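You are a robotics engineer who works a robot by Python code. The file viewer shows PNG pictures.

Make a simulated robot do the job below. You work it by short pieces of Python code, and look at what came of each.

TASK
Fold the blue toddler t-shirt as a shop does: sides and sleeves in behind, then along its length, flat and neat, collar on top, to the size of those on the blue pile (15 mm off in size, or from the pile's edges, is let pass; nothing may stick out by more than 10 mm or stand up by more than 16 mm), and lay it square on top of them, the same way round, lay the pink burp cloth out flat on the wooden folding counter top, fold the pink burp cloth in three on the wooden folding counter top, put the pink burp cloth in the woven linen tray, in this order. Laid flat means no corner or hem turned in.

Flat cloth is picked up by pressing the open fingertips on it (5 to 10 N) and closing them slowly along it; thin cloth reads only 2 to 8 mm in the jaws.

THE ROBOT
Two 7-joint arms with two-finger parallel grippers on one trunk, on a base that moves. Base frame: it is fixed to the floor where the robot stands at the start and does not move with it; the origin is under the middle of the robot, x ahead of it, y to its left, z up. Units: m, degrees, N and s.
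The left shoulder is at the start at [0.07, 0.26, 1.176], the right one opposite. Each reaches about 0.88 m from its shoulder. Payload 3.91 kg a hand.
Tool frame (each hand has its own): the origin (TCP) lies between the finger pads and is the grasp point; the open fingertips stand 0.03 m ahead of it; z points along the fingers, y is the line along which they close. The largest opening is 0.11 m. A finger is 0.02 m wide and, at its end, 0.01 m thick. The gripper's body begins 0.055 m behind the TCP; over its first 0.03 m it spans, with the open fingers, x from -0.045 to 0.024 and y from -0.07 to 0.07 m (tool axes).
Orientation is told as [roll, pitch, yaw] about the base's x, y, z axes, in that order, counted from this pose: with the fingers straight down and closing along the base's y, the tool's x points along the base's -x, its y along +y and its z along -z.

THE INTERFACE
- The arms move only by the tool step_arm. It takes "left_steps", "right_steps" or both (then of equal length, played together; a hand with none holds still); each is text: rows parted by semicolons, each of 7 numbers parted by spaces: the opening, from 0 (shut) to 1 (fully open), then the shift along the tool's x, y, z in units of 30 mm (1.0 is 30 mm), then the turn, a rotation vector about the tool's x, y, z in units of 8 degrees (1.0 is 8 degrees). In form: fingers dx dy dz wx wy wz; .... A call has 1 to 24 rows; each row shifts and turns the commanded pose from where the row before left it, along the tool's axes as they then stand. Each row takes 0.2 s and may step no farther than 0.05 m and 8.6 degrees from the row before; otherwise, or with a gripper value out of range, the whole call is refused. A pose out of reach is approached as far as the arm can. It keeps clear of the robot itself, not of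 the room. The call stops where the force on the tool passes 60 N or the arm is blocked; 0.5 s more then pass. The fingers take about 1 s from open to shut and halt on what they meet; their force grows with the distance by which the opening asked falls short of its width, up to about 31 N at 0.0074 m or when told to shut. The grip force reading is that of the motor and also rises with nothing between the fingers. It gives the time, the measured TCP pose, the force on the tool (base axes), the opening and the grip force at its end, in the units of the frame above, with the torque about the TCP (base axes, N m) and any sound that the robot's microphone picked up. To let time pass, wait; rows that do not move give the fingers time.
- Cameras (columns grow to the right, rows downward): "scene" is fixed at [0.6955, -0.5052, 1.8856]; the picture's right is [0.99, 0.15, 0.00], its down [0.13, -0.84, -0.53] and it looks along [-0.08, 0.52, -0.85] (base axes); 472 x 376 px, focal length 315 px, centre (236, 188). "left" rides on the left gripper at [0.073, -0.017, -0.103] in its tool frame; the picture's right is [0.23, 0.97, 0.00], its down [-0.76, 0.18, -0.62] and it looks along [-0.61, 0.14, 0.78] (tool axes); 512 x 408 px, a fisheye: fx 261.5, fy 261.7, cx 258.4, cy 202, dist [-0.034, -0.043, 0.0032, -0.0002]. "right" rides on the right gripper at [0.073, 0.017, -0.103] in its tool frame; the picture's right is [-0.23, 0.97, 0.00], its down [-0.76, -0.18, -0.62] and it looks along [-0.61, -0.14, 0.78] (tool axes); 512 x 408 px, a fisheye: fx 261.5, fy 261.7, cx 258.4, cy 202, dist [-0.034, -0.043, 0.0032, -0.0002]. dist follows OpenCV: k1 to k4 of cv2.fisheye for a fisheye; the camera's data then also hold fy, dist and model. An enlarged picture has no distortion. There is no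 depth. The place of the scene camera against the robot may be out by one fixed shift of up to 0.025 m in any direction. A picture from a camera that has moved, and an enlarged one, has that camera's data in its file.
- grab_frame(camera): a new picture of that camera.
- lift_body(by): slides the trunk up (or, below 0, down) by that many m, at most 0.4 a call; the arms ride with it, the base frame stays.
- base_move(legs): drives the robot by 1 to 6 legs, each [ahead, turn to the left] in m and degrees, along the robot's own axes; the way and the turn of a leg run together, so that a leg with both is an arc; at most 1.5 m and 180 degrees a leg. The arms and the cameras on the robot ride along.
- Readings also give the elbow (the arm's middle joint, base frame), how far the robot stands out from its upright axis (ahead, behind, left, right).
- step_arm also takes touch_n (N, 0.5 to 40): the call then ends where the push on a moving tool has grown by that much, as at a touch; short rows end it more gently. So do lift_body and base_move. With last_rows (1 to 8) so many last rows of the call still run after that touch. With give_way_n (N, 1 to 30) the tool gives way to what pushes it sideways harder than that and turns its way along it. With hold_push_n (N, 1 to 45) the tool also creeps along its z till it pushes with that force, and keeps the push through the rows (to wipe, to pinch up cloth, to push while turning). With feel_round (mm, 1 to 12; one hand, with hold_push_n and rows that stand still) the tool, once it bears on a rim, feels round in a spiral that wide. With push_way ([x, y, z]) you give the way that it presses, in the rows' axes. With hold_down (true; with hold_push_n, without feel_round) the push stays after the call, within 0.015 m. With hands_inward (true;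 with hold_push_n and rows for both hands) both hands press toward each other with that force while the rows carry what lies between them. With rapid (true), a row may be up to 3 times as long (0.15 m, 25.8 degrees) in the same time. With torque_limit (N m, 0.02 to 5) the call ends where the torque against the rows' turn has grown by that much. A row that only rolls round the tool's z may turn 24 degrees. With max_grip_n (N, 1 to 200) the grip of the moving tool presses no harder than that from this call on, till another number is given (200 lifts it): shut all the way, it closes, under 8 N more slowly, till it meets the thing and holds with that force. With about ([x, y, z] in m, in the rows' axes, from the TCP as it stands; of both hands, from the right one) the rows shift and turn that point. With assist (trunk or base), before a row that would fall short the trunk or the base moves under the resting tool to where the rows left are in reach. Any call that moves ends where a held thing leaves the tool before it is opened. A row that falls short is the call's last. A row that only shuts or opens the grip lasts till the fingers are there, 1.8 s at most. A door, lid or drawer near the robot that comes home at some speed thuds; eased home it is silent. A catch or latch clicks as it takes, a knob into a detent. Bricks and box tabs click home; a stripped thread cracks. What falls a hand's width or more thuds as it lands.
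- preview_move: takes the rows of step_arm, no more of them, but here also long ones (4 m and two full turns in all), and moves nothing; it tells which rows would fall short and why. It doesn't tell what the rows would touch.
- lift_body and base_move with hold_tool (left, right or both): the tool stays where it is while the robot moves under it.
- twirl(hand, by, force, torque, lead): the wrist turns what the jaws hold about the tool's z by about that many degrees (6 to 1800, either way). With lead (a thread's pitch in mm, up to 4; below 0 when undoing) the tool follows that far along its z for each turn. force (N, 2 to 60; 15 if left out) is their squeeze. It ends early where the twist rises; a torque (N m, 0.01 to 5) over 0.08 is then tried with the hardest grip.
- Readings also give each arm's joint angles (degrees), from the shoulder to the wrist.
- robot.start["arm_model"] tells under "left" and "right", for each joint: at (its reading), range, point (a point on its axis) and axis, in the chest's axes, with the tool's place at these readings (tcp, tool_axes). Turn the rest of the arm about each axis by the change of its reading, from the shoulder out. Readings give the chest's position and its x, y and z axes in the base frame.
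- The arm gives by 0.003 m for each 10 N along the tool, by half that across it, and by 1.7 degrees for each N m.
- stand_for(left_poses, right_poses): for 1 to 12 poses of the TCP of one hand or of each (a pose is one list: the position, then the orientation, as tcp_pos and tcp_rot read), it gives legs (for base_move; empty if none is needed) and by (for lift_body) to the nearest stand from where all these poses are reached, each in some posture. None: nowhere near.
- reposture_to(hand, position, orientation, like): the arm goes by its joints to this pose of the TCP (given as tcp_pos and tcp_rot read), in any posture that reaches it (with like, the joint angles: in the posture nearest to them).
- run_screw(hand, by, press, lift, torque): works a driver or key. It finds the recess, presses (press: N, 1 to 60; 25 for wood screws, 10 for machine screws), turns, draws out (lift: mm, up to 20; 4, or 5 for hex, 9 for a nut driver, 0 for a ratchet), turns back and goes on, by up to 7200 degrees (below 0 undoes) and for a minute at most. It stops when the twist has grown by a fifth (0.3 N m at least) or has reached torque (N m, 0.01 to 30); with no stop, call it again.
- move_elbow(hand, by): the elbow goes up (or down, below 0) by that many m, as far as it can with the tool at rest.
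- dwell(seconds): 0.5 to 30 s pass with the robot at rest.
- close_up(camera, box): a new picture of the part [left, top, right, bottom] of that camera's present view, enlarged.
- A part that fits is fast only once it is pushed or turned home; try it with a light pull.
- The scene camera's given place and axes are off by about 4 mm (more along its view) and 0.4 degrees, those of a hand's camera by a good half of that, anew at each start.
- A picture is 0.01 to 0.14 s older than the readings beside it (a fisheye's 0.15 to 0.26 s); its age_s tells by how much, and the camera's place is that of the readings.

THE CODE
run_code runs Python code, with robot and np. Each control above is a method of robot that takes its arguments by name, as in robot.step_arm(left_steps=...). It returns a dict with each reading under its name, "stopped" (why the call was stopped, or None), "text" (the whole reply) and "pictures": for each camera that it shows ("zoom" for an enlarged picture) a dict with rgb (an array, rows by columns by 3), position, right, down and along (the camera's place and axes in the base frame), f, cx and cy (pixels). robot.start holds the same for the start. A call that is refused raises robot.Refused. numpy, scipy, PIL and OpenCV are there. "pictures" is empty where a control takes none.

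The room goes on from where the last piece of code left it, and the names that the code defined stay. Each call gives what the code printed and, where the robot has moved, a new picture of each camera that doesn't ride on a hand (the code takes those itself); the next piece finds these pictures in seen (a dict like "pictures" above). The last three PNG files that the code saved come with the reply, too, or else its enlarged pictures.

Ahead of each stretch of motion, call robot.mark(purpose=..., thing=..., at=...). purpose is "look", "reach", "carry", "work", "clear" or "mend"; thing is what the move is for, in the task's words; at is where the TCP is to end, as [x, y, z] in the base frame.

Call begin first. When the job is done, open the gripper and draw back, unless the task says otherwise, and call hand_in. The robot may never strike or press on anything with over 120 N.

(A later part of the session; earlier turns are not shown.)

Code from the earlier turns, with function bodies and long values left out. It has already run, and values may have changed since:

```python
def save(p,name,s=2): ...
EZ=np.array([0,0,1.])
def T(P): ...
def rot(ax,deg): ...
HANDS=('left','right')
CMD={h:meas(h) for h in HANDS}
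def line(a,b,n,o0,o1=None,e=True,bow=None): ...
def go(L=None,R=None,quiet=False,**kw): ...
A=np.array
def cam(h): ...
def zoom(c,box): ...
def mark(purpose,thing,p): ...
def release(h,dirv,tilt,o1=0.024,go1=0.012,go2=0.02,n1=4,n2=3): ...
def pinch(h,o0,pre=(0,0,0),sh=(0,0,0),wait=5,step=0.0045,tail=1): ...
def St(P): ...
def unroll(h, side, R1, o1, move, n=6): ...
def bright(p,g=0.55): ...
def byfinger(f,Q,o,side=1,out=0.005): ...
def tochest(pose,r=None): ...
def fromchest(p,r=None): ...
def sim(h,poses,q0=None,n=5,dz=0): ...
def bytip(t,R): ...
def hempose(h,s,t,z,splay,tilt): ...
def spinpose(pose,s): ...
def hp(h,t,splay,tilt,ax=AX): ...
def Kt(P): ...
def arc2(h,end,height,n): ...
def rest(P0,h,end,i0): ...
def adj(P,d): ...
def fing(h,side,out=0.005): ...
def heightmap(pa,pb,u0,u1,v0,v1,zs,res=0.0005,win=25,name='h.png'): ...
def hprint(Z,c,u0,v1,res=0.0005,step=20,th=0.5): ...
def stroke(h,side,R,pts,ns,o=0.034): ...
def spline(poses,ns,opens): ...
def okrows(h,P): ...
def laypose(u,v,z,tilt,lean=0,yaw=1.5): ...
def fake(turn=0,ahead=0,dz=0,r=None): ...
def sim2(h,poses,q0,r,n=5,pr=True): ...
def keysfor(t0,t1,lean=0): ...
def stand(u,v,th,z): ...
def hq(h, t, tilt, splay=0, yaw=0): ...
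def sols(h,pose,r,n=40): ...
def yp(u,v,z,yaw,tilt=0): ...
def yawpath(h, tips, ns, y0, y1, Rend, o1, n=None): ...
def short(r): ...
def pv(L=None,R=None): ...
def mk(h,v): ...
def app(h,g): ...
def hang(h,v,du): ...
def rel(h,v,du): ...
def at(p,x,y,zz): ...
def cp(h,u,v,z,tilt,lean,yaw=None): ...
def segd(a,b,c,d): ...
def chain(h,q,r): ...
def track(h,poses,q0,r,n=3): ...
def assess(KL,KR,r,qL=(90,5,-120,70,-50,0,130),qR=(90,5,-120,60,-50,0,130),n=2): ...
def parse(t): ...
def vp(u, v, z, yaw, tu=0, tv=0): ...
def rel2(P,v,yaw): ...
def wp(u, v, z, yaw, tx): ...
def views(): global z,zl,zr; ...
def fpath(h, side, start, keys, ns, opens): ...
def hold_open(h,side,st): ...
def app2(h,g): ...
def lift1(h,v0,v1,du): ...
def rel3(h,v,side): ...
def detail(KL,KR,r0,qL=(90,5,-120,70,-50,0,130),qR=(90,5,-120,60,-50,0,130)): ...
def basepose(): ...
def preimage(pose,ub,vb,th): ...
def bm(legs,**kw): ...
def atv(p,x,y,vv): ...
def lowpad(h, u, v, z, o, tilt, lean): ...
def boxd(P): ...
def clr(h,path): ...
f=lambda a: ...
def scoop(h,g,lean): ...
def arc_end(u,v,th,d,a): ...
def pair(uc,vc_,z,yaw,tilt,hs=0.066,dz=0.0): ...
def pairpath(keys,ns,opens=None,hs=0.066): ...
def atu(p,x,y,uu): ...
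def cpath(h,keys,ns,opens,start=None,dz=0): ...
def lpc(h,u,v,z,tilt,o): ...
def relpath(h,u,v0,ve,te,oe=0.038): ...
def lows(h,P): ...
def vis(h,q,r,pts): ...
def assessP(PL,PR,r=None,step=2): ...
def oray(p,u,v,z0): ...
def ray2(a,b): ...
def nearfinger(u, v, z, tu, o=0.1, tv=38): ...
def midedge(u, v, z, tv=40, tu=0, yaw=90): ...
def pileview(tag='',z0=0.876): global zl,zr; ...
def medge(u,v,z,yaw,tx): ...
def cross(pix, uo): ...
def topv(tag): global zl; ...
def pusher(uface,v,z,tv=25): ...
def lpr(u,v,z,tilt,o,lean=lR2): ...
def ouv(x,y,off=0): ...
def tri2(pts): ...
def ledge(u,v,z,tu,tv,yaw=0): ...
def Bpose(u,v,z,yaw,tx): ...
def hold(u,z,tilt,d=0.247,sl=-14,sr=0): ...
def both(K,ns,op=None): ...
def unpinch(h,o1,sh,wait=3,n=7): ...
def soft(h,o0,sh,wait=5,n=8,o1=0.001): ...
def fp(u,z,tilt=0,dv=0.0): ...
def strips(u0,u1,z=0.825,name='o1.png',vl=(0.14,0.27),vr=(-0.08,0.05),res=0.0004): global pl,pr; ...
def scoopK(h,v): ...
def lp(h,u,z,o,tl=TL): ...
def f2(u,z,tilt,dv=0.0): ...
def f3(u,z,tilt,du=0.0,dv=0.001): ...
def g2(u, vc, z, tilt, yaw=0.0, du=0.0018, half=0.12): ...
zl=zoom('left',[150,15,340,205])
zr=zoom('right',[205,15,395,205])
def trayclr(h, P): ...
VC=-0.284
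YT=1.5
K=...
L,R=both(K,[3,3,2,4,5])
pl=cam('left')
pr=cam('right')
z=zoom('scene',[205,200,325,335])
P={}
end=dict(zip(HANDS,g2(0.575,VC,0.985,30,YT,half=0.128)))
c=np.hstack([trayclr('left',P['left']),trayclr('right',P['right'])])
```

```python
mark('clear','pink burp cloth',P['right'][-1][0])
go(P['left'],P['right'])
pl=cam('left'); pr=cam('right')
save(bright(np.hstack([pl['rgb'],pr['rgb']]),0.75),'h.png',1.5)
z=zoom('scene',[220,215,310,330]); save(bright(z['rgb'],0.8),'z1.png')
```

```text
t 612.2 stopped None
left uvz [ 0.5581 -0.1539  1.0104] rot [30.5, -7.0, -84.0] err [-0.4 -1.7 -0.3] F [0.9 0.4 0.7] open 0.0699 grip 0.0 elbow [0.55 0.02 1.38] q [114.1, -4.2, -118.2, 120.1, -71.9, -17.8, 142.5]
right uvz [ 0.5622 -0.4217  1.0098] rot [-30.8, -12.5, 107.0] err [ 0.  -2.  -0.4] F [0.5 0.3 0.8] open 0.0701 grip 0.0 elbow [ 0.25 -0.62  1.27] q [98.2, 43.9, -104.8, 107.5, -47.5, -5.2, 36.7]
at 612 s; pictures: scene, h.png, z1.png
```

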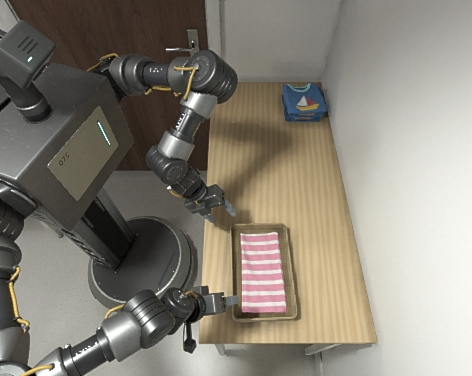

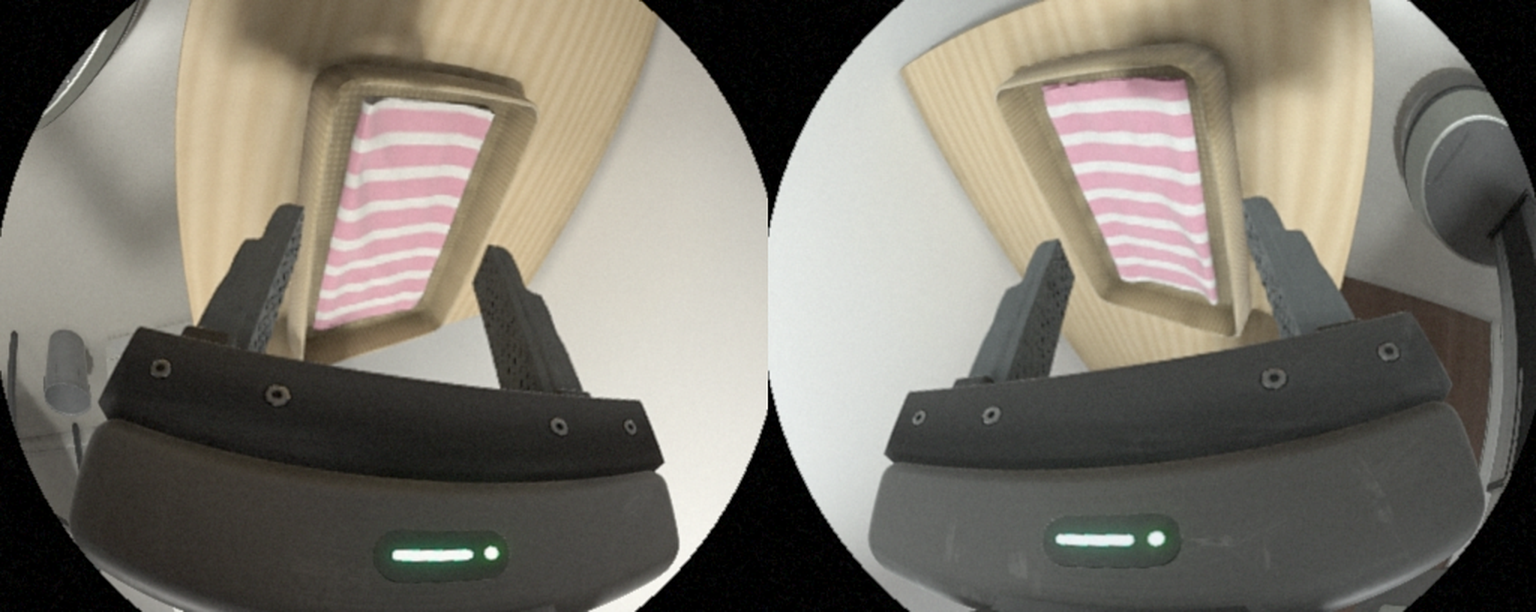

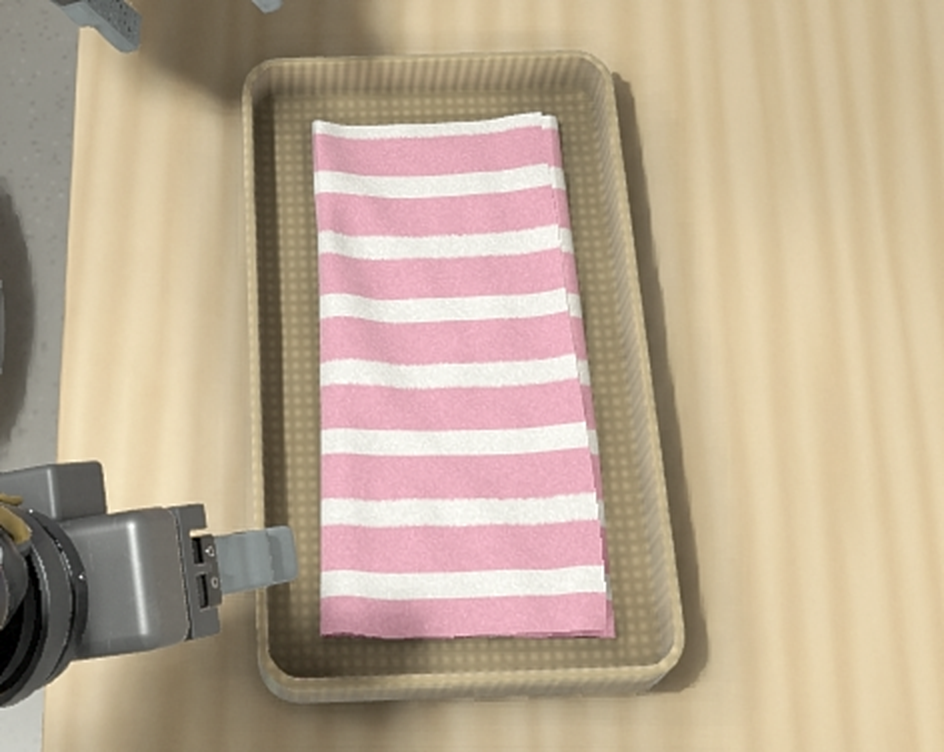

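```python
zl=zoom('left',[225,35,345,125]); zr=zoom('right',[170,20,300,115])
save(bright(zl['rgb'],0.75),'zl.png'); save(bright(zr['rgb'],0.75),'zr.png')
z=zoom('scene',[268,68,338,130]); save(bright(z['rgb'],0.8),'z1.png')
```

```text
at 612 s; pictures: zl.png, zr.png, z1.png
```

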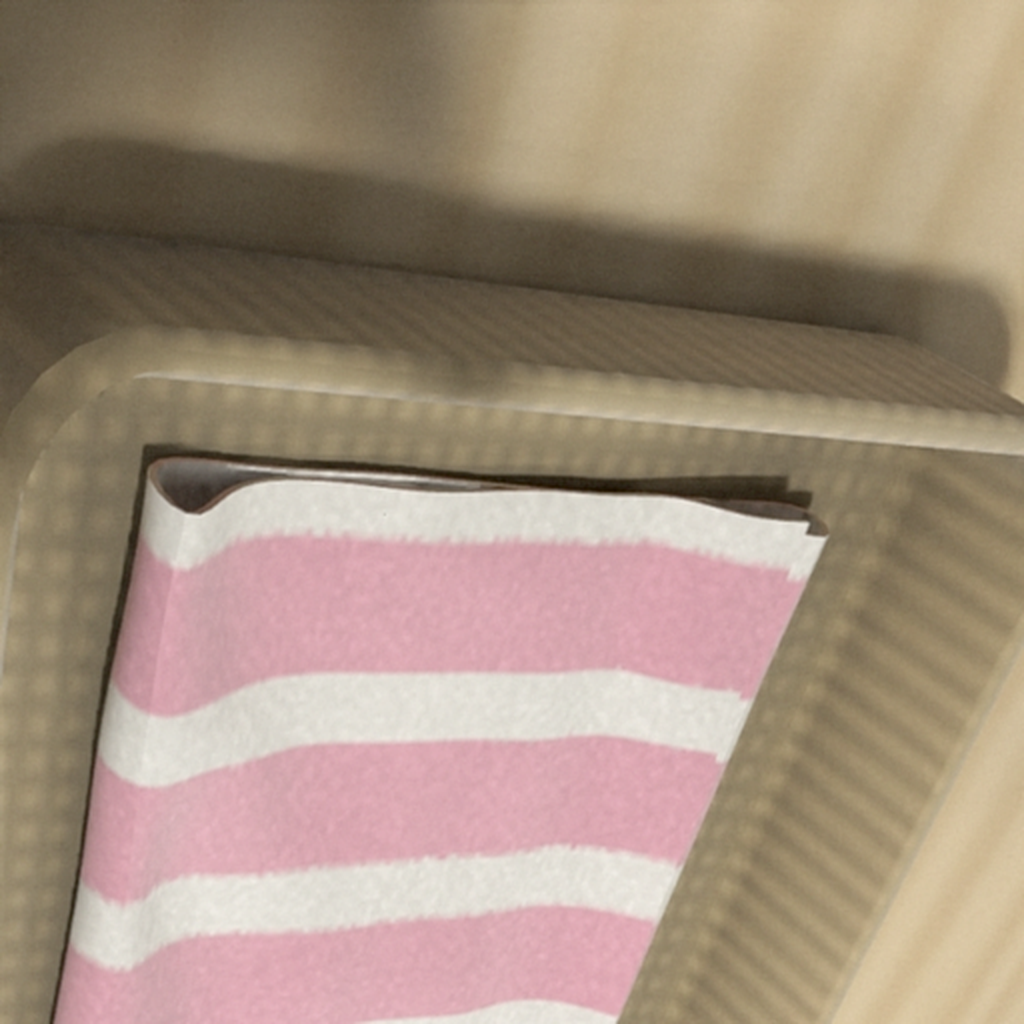

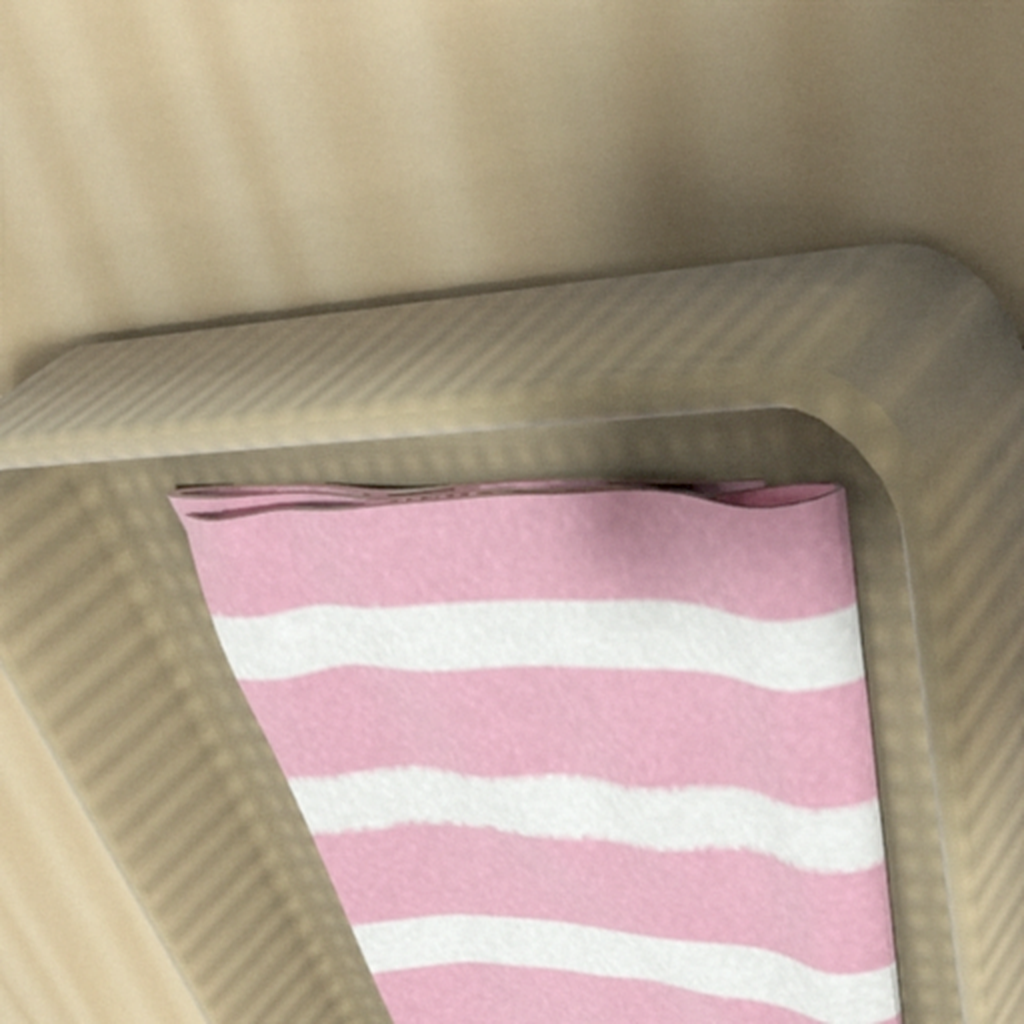

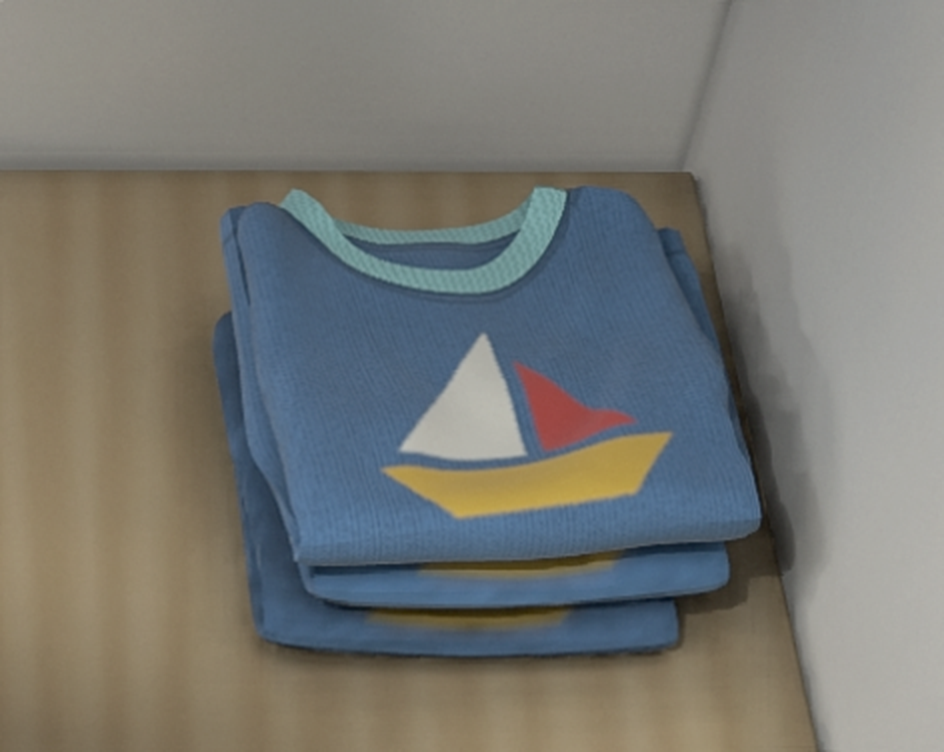

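Request:
hand_in()

```text
Handed in.
```

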